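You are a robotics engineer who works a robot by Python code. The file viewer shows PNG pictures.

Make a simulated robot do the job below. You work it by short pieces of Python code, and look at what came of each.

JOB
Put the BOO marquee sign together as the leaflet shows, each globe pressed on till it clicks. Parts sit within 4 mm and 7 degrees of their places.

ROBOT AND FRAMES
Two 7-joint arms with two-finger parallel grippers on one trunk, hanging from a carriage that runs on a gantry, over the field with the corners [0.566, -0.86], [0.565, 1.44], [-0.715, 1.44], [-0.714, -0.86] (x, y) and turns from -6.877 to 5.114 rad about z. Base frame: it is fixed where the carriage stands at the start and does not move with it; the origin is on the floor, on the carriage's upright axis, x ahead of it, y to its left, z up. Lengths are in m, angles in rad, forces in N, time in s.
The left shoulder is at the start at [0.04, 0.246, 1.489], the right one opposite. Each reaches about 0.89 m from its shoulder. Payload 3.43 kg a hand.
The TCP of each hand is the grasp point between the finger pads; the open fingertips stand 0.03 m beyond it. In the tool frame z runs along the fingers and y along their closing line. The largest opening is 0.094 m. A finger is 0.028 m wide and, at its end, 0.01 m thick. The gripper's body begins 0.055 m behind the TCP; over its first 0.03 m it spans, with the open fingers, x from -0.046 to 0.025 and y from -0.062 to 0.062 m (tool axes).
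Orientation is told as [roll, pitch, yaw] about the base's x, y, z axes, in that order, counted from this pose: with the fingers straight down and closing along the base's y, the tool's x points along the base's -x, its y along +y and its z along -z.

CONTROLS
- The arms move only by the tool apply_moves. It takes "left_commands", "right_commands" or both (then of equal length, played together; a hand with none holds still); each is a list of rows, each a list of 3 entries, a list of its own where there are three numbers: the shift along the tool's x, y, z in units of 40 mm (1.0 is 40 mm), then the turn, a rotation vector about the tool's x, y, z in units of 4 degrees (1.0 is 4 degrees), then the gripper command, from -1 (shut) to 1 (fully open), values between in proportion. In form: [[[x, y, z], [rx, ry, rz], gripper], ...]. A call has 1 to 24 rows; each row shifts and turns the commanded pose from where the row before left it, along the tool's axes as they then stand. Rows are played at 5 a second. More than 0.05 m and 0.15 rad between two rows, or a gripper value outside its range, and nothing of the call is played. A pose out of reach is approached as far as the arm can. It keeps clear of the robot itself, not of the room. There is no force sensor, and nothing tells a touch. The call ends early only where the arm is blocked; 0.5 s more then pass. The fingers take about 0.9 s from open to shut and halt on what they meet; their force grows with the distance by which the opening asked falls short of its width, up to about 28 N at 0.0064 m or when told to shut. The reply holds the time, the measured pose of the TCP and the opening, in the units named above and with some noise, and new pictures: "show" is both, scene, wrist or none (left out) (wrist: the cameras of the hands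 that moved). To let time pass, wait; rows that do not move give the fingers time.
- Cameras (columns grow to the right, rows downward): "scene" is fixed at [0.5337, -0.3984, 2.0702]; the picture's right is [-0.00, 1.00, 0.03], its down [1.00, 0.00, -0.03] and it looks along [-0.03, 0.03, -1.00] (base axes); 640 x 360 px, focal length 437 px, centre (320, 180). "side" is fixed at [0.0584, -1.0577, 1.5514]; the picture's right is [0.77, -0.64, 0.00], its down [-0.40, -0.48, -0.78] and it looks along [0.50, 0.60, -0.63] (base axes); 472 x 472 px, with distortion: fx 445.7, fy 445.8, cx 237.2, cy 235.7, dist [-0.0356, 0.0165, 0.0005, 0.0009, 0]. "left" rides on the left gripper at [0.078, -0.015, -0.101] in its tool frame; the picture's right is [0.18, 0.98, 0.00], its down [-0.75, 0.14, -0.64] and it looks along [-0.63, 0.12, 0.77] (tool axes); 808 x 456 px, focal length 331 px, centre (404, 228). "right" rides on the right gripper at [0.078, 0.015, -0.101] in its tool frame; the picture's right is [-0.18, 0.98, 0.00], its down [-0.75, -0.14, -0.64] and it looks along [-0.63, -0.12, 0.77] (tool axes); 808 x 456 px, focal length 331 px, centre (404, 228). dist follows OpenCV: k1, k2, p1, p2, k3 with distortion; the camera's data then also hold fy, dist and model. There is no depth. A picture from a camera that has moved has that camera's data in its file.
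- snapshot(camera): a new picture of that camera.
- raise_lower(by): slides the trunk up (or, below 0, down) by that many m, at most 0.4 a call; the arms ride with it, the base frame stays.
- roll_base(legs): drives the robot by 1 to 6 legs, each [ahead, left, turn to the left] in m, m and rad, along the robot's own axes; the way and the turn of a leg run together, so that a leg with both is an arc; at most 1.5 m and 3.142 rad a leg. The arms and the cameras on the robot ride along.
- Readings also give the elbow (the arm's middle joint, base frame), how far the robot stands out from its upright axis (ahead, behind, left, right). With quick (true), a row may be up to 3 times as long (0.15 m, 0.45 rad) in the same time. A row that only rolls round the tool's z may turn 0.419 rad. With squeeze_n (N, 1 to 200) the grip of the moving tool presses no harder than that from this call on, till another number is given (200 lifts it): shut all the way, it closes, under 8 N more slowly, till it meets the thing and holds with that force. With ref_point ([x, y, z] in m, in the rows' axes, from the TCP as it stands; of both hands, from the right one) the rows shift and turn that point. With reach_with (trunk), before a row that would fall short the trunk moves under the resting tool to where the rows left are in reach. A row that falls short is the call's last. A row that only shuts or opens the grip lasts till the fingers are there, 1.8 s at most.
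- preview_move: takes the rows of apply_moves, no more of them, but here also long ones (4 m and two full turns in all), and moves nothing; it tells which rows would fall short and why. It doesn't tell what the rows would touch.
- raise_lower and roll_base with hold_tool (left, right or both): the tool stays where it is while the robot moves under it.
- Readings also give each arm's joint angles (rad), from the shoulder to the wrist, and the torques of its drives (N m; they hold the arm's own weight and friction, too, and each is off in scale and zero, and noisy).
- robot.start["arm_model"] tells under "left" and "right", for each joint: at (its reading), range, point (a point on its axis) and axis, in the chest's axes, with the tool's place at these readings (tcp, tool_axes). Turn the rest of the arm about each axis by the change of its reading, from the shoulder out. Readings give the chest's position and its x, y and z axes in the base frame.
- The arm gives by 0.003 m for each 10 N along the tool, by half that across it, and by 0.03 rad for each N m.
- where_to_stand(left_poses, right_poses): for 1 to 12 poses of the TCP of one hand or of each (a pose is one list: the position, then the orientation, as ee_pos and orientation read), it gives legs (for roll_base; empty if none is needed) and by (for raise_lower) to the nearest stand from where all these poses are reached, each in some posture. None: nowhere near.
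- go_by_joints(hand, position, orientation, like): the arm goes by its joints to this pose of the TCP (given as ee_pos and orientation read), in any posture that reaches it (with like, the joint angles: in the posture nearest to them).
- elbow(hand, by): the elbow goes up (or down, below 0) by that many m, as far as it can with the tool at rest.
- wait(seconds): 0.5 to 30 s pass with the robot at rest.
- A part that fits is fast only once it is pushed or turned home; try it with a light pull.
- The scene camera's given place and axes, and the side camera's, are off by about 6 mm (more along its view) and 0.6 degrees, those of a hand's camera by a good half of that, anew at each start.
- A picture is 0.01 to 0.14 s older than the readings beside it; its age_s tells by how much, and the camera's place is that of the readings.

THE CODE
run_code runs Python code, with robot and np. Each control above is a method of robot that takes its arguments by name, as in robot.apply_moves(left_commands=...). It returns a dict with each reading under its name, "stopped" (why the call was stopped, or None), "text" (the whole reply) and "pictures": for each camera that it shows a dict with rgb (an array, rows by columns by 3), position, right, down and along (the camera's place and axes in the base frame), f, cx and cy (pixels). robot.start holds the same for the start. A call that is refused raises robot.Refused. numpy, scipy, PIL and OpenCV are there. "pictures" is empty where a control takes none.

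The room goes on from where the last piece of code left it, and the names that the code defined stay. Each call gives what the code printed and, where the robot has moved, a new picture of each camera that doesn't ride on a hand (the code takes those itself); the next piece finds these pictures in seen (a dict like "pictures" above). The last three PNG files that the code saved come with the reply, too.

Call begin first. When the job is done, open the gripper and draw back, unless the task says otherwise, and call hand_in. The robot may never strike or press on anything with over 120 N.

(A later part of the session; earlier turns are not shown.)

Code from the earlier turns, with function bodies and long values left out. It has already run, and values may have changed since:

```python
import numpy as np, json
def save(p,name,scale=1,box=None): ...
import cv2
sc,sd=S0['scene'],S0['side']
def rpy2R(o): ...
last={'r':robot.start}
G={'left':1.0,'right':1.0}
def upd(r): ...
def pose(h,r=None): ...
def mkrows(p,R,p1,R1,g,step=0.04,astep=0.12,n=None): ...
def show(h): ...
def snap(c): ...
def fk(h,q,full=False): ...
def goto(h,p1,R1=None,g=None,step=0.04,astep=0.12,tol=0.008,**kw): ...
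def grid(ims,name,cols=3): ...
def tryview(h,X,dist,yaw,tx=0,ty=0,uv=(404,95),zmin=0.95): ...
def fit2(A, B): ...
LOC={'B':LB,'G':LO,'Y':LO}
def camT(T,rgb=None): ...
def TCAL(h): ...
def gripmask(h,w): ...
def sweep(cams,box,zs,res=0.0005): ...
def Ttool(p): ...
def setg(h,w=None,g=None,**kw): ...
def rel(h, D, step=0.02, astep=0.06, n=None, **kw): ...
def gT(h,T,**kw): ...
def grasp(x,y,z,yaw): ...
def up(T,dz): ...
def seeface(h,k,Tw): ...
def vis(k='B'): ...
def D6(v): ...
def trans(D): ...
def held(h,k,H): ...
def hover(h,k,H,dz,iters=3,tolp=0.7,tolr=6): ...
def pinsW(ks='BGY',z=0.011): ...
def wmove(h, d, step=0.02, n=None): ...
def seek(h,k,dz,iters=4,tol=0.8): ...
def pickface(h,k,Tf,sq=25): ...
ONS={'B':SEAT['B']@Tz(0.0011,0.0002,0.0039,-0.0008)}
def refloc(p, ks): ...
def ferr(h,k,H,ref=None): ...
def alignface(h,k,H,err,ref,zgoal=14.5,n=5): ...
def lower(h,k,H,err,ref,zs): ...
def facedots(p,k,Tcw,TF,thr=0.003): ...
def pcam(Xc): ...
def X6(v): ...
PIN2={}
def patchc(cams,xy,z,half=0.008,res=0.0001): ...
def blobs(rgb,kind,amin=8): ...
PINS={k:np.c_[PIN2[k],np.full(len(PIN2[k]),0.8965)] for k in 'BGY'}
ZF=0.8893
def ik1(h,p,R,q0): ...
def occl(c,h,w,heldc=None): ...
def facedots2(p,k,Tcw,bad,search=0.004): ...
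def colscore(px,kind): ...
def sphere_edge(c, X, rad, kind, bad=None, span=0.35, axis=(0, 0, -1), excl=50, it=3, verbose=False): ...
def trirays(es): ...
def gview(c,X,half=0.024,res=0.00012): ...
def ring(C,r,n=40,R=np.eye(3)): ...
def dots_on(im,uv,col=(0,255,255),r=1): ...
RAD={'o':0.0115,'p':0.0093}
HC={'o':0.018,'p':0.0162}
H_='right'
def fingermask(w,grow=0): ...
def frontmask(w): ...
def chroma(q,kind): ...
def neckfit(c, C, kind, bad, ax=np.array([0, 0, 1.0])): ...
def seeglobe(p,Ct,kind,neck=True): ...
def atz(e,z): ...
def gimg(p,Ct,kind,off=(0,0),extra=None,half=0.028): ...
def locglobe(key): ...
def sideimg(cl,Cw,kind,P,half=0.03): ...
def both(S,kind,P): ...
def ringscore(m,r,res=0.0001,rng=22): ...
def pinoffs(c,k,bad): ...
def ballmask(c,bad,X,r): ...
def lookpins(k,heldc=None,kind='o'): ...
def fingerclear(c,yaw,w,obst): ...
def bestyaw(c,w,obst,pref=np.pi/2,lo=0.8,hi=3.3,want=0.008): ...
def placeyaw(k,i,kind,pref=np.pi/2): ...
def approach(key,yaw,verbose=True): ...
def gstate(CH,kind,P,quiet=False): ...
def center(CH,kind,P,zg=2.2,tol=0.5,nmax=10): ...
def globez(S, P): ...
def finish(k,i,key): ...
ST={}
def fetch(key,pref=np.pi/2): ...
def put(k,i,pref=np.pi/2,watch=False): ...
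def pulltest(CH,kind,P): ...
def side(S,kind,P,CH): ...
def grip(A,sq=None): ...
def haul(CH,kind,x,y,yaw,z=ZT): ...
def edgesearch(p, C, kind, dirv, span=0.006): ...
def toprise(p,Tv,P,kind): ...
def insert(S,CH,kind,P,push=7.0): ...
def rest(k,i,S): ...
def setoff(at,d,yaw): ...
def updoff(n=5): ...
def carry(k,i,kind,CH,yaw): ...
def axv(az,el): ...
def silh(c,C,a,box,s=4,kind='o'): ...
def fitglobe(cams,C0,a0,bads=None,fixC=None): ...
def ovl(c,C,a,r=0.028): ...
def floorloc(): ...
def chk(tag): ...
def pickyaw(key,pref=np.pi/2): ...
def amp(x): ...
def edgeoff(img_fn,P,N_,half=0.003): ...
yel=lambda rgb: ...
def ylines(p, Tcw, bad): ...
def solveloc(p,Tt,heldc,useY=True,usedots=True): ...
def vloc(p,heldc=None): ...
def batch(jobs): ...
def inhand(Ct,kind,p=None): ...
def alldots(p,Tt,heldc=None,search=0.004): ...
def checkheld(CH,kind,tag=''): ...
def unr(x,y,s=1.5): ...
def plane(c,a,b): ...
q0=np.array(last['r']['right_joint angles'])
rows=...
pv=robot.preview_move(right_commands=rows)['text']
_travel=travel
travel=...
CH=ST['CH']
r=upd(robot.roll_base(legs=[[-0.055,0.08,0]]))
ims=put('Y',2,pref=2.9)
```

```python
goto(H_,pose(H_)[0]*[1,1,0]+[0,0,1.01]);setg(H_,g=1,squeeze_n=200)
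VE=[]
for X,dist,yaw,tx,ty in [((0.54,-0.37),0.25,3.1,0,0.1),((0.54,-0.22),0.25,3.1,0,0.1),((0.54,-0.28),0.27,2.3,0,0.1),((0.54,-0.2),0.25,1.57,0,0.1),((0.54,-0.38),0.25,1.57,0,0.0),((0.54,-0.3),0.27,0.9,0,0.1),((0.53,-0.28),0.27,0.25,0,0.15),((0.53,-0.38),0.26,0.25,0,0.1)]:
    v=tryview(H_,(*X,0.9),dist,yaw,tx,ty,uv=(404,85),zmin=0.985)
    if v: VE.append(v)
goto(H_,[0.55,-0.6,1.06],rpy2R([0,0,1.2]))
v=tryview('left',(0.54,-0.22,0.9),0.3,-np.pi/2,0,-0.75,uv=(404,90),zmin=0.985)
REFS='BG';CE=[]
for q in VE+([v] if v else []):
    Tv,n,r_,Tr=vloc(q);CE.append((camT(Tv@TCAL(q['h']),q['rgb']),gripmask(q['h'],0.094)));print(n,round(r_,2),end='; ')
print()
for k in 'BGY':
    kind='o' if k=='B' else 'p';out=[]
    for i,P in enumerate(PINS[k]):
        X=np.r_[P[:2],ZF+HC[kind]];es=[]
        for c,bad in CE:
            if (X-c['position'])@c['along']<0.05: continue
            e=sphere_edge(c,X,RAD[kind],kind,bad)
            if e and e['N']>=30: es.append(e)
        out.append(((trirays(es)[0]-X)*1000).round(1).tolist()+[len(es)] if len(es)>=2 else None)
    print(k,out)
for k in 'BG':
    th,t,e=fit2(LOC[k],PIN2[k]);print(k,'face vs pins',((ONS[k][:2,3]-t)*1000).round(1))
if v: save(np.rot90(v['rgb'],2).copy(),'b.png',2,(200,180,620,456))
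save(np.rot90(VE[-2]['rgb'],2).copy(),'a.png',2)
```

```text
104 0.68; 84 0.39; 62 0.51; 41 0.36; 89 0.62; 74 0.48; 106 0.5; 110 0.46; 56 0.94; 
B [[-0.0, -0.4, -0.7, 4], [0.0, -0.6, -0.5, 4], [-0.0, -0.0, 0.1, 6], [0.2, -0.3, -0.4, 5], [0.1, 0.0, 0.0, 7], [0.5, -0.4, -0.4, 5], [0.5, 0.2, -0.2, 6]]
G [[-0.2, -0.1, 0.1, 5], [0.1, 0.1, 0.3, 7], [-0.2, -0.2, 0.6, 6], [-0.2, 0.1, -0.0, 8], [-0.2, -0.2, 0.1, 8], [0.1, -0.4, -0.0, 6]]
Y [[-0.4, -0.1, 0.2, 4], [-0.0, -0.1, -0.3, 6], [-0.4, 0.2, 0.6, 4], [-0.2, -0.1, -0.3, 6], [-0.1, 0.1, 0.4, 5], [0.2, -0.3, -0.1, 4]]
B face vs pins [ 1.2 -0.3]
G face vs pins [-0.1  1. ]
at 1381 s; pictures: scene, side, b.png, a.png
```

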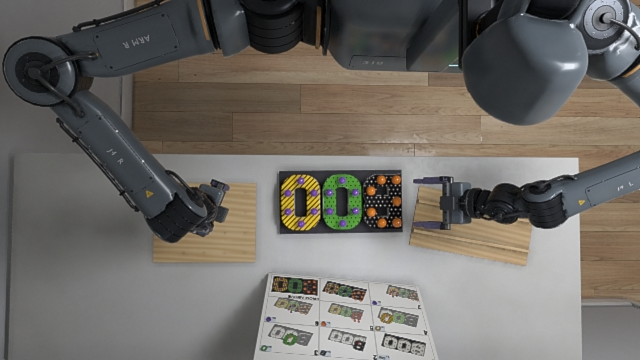

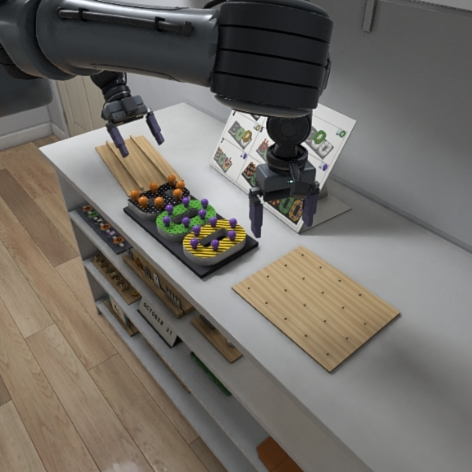

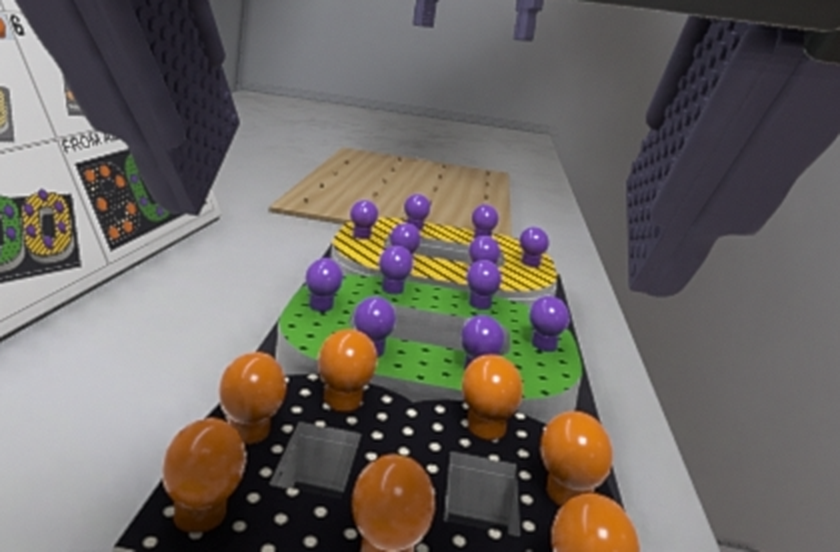

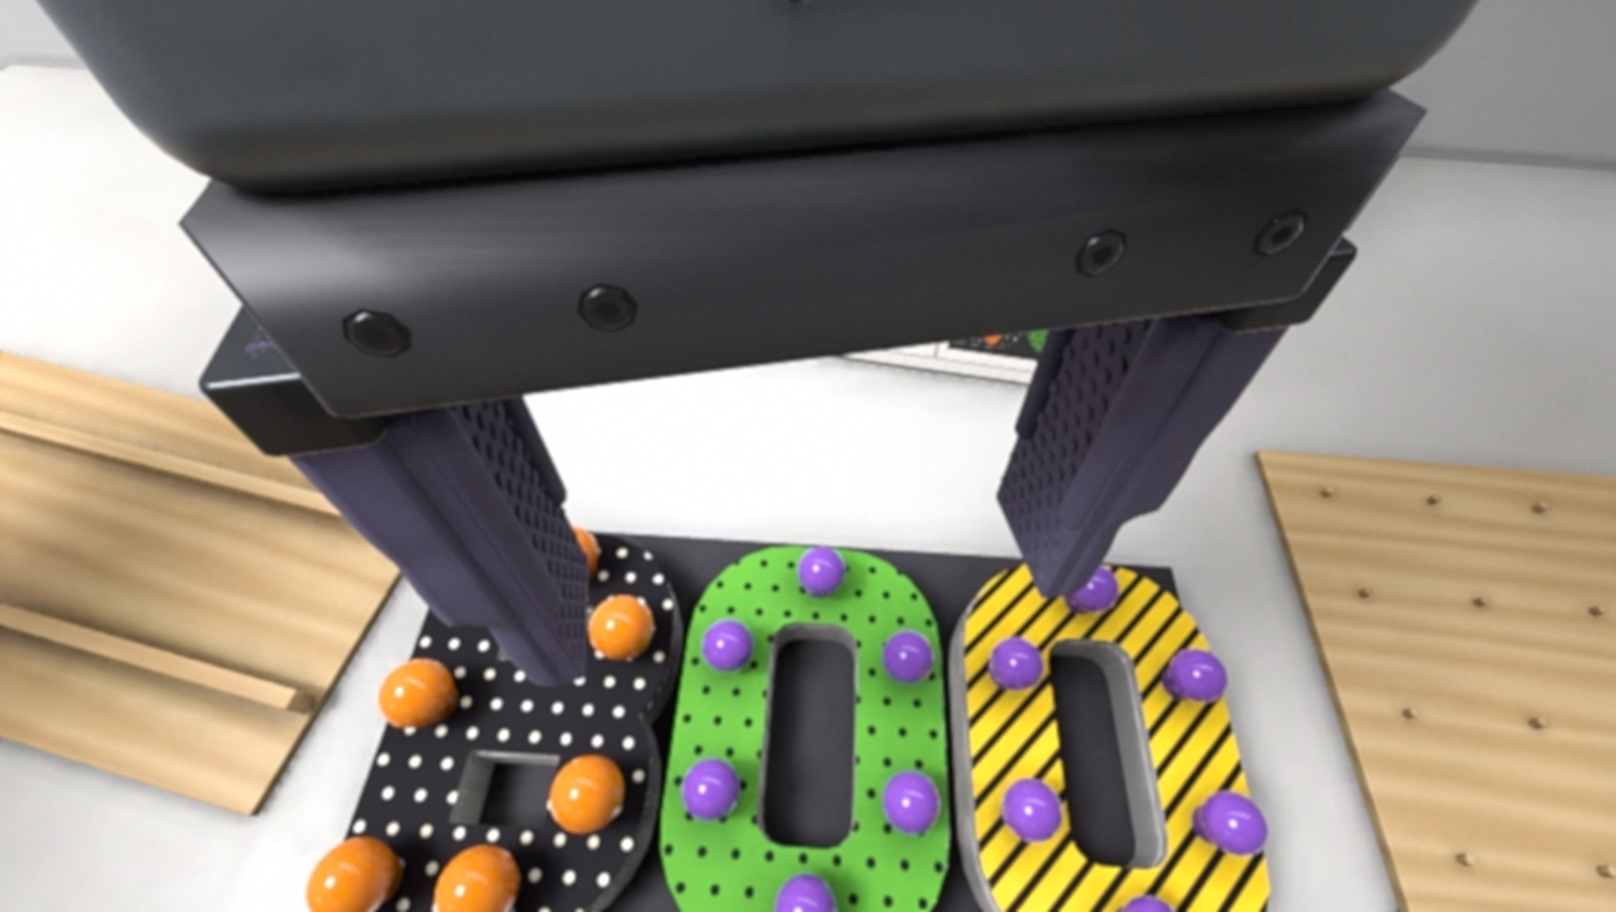

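```python
goto('left',[0.55,0.15,1.06],rpy2R([0,0,-np.pi/2]))
r=upd(robot.roll_base(legs=[[-0.3,0,0]]));r=upd(robot.wait(seconds=2));print(r['left_ee_pos'],r['right_ee_pos'],r['left_gripper_width'],r['right_gripper_width'])
s_=snap('scene');grid([cv2.resize(q['rgb'][140:360,120:560],None,fx=3,fy=3,interpolation=cv2.INTER_CUBIC) for q in (sc,s_)],'a.png',1)
```

```text
[0.2452, 0.1561, 1.0594] [0.2515, -0.5921, 1.0611] 0.0939 0.0934
at 1388 s; pictures: scene, side, a.png
```

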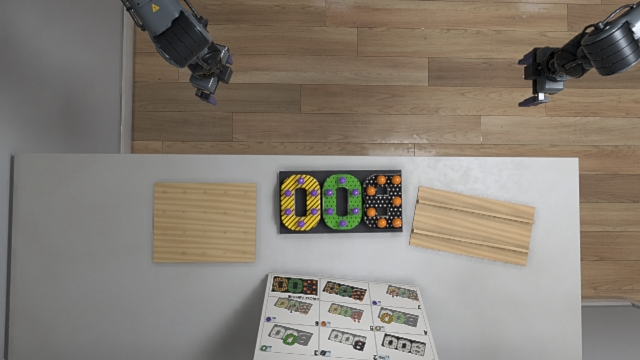

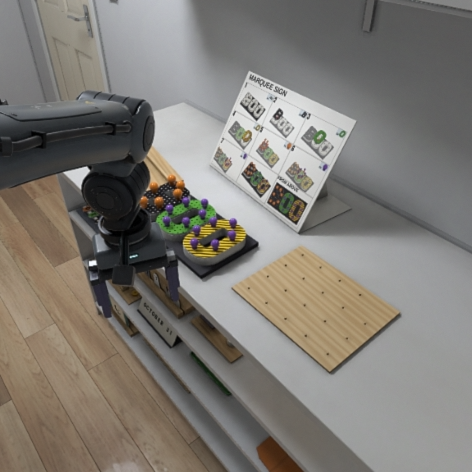

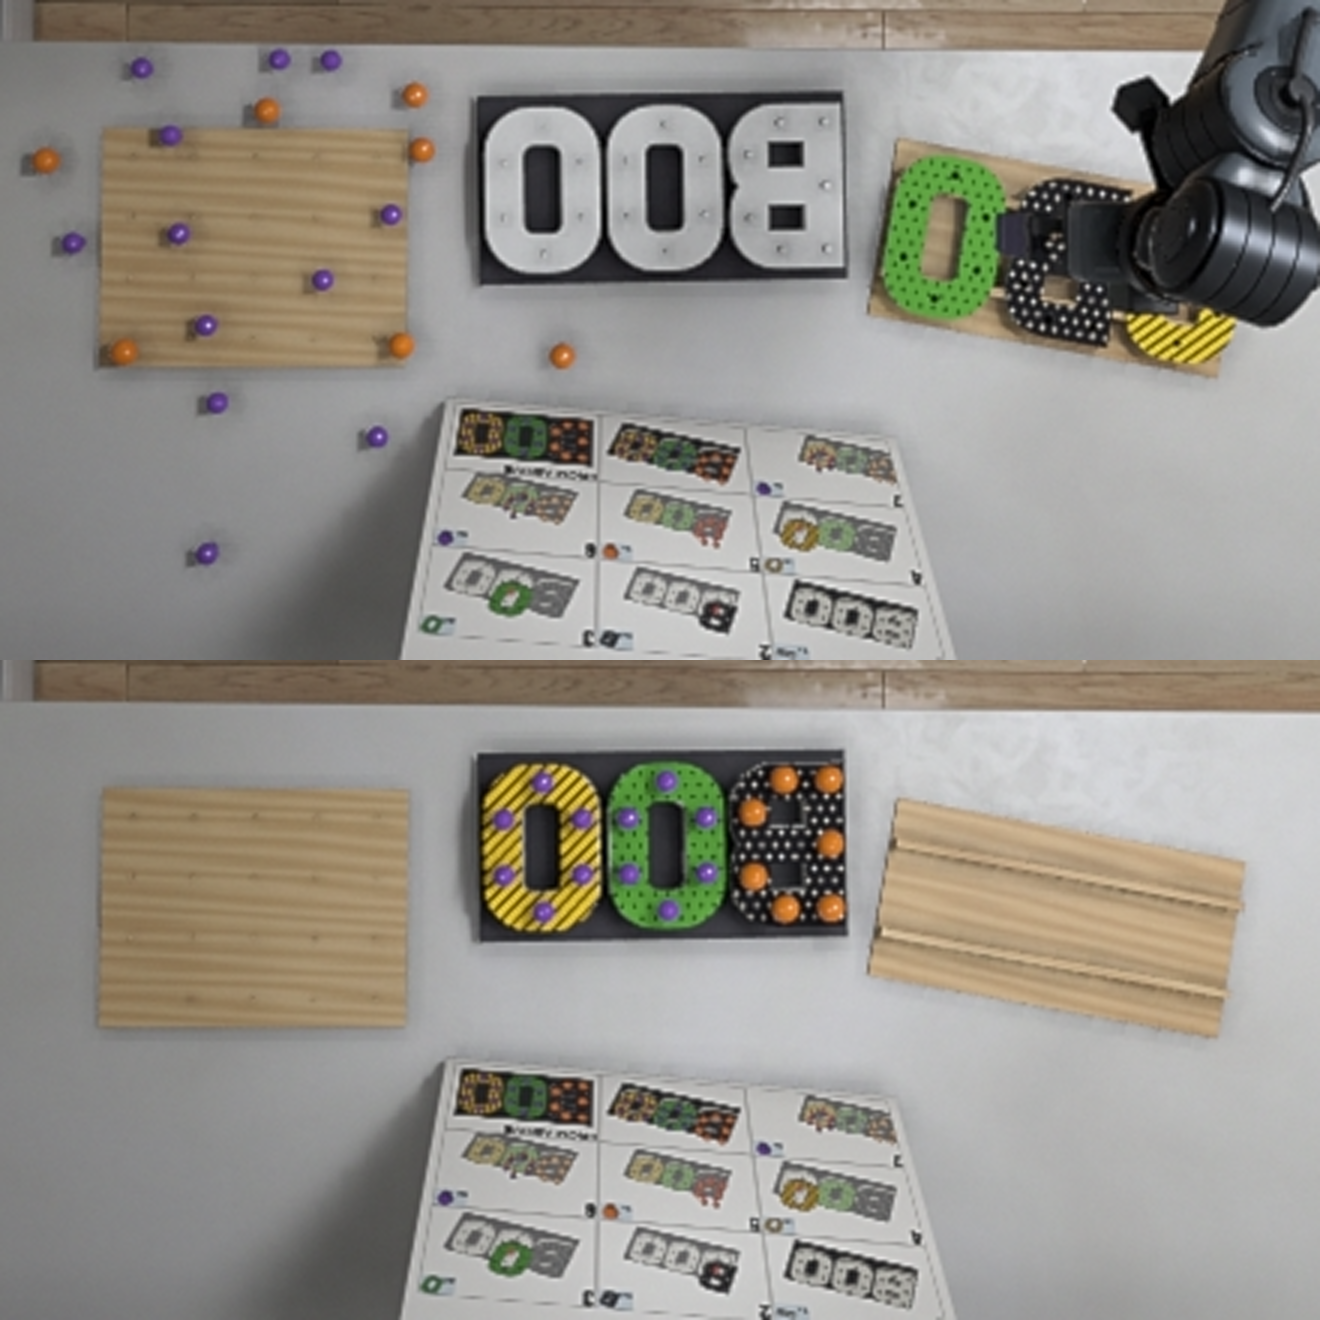

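Request:
hand_in()

```text
Handed in.
```

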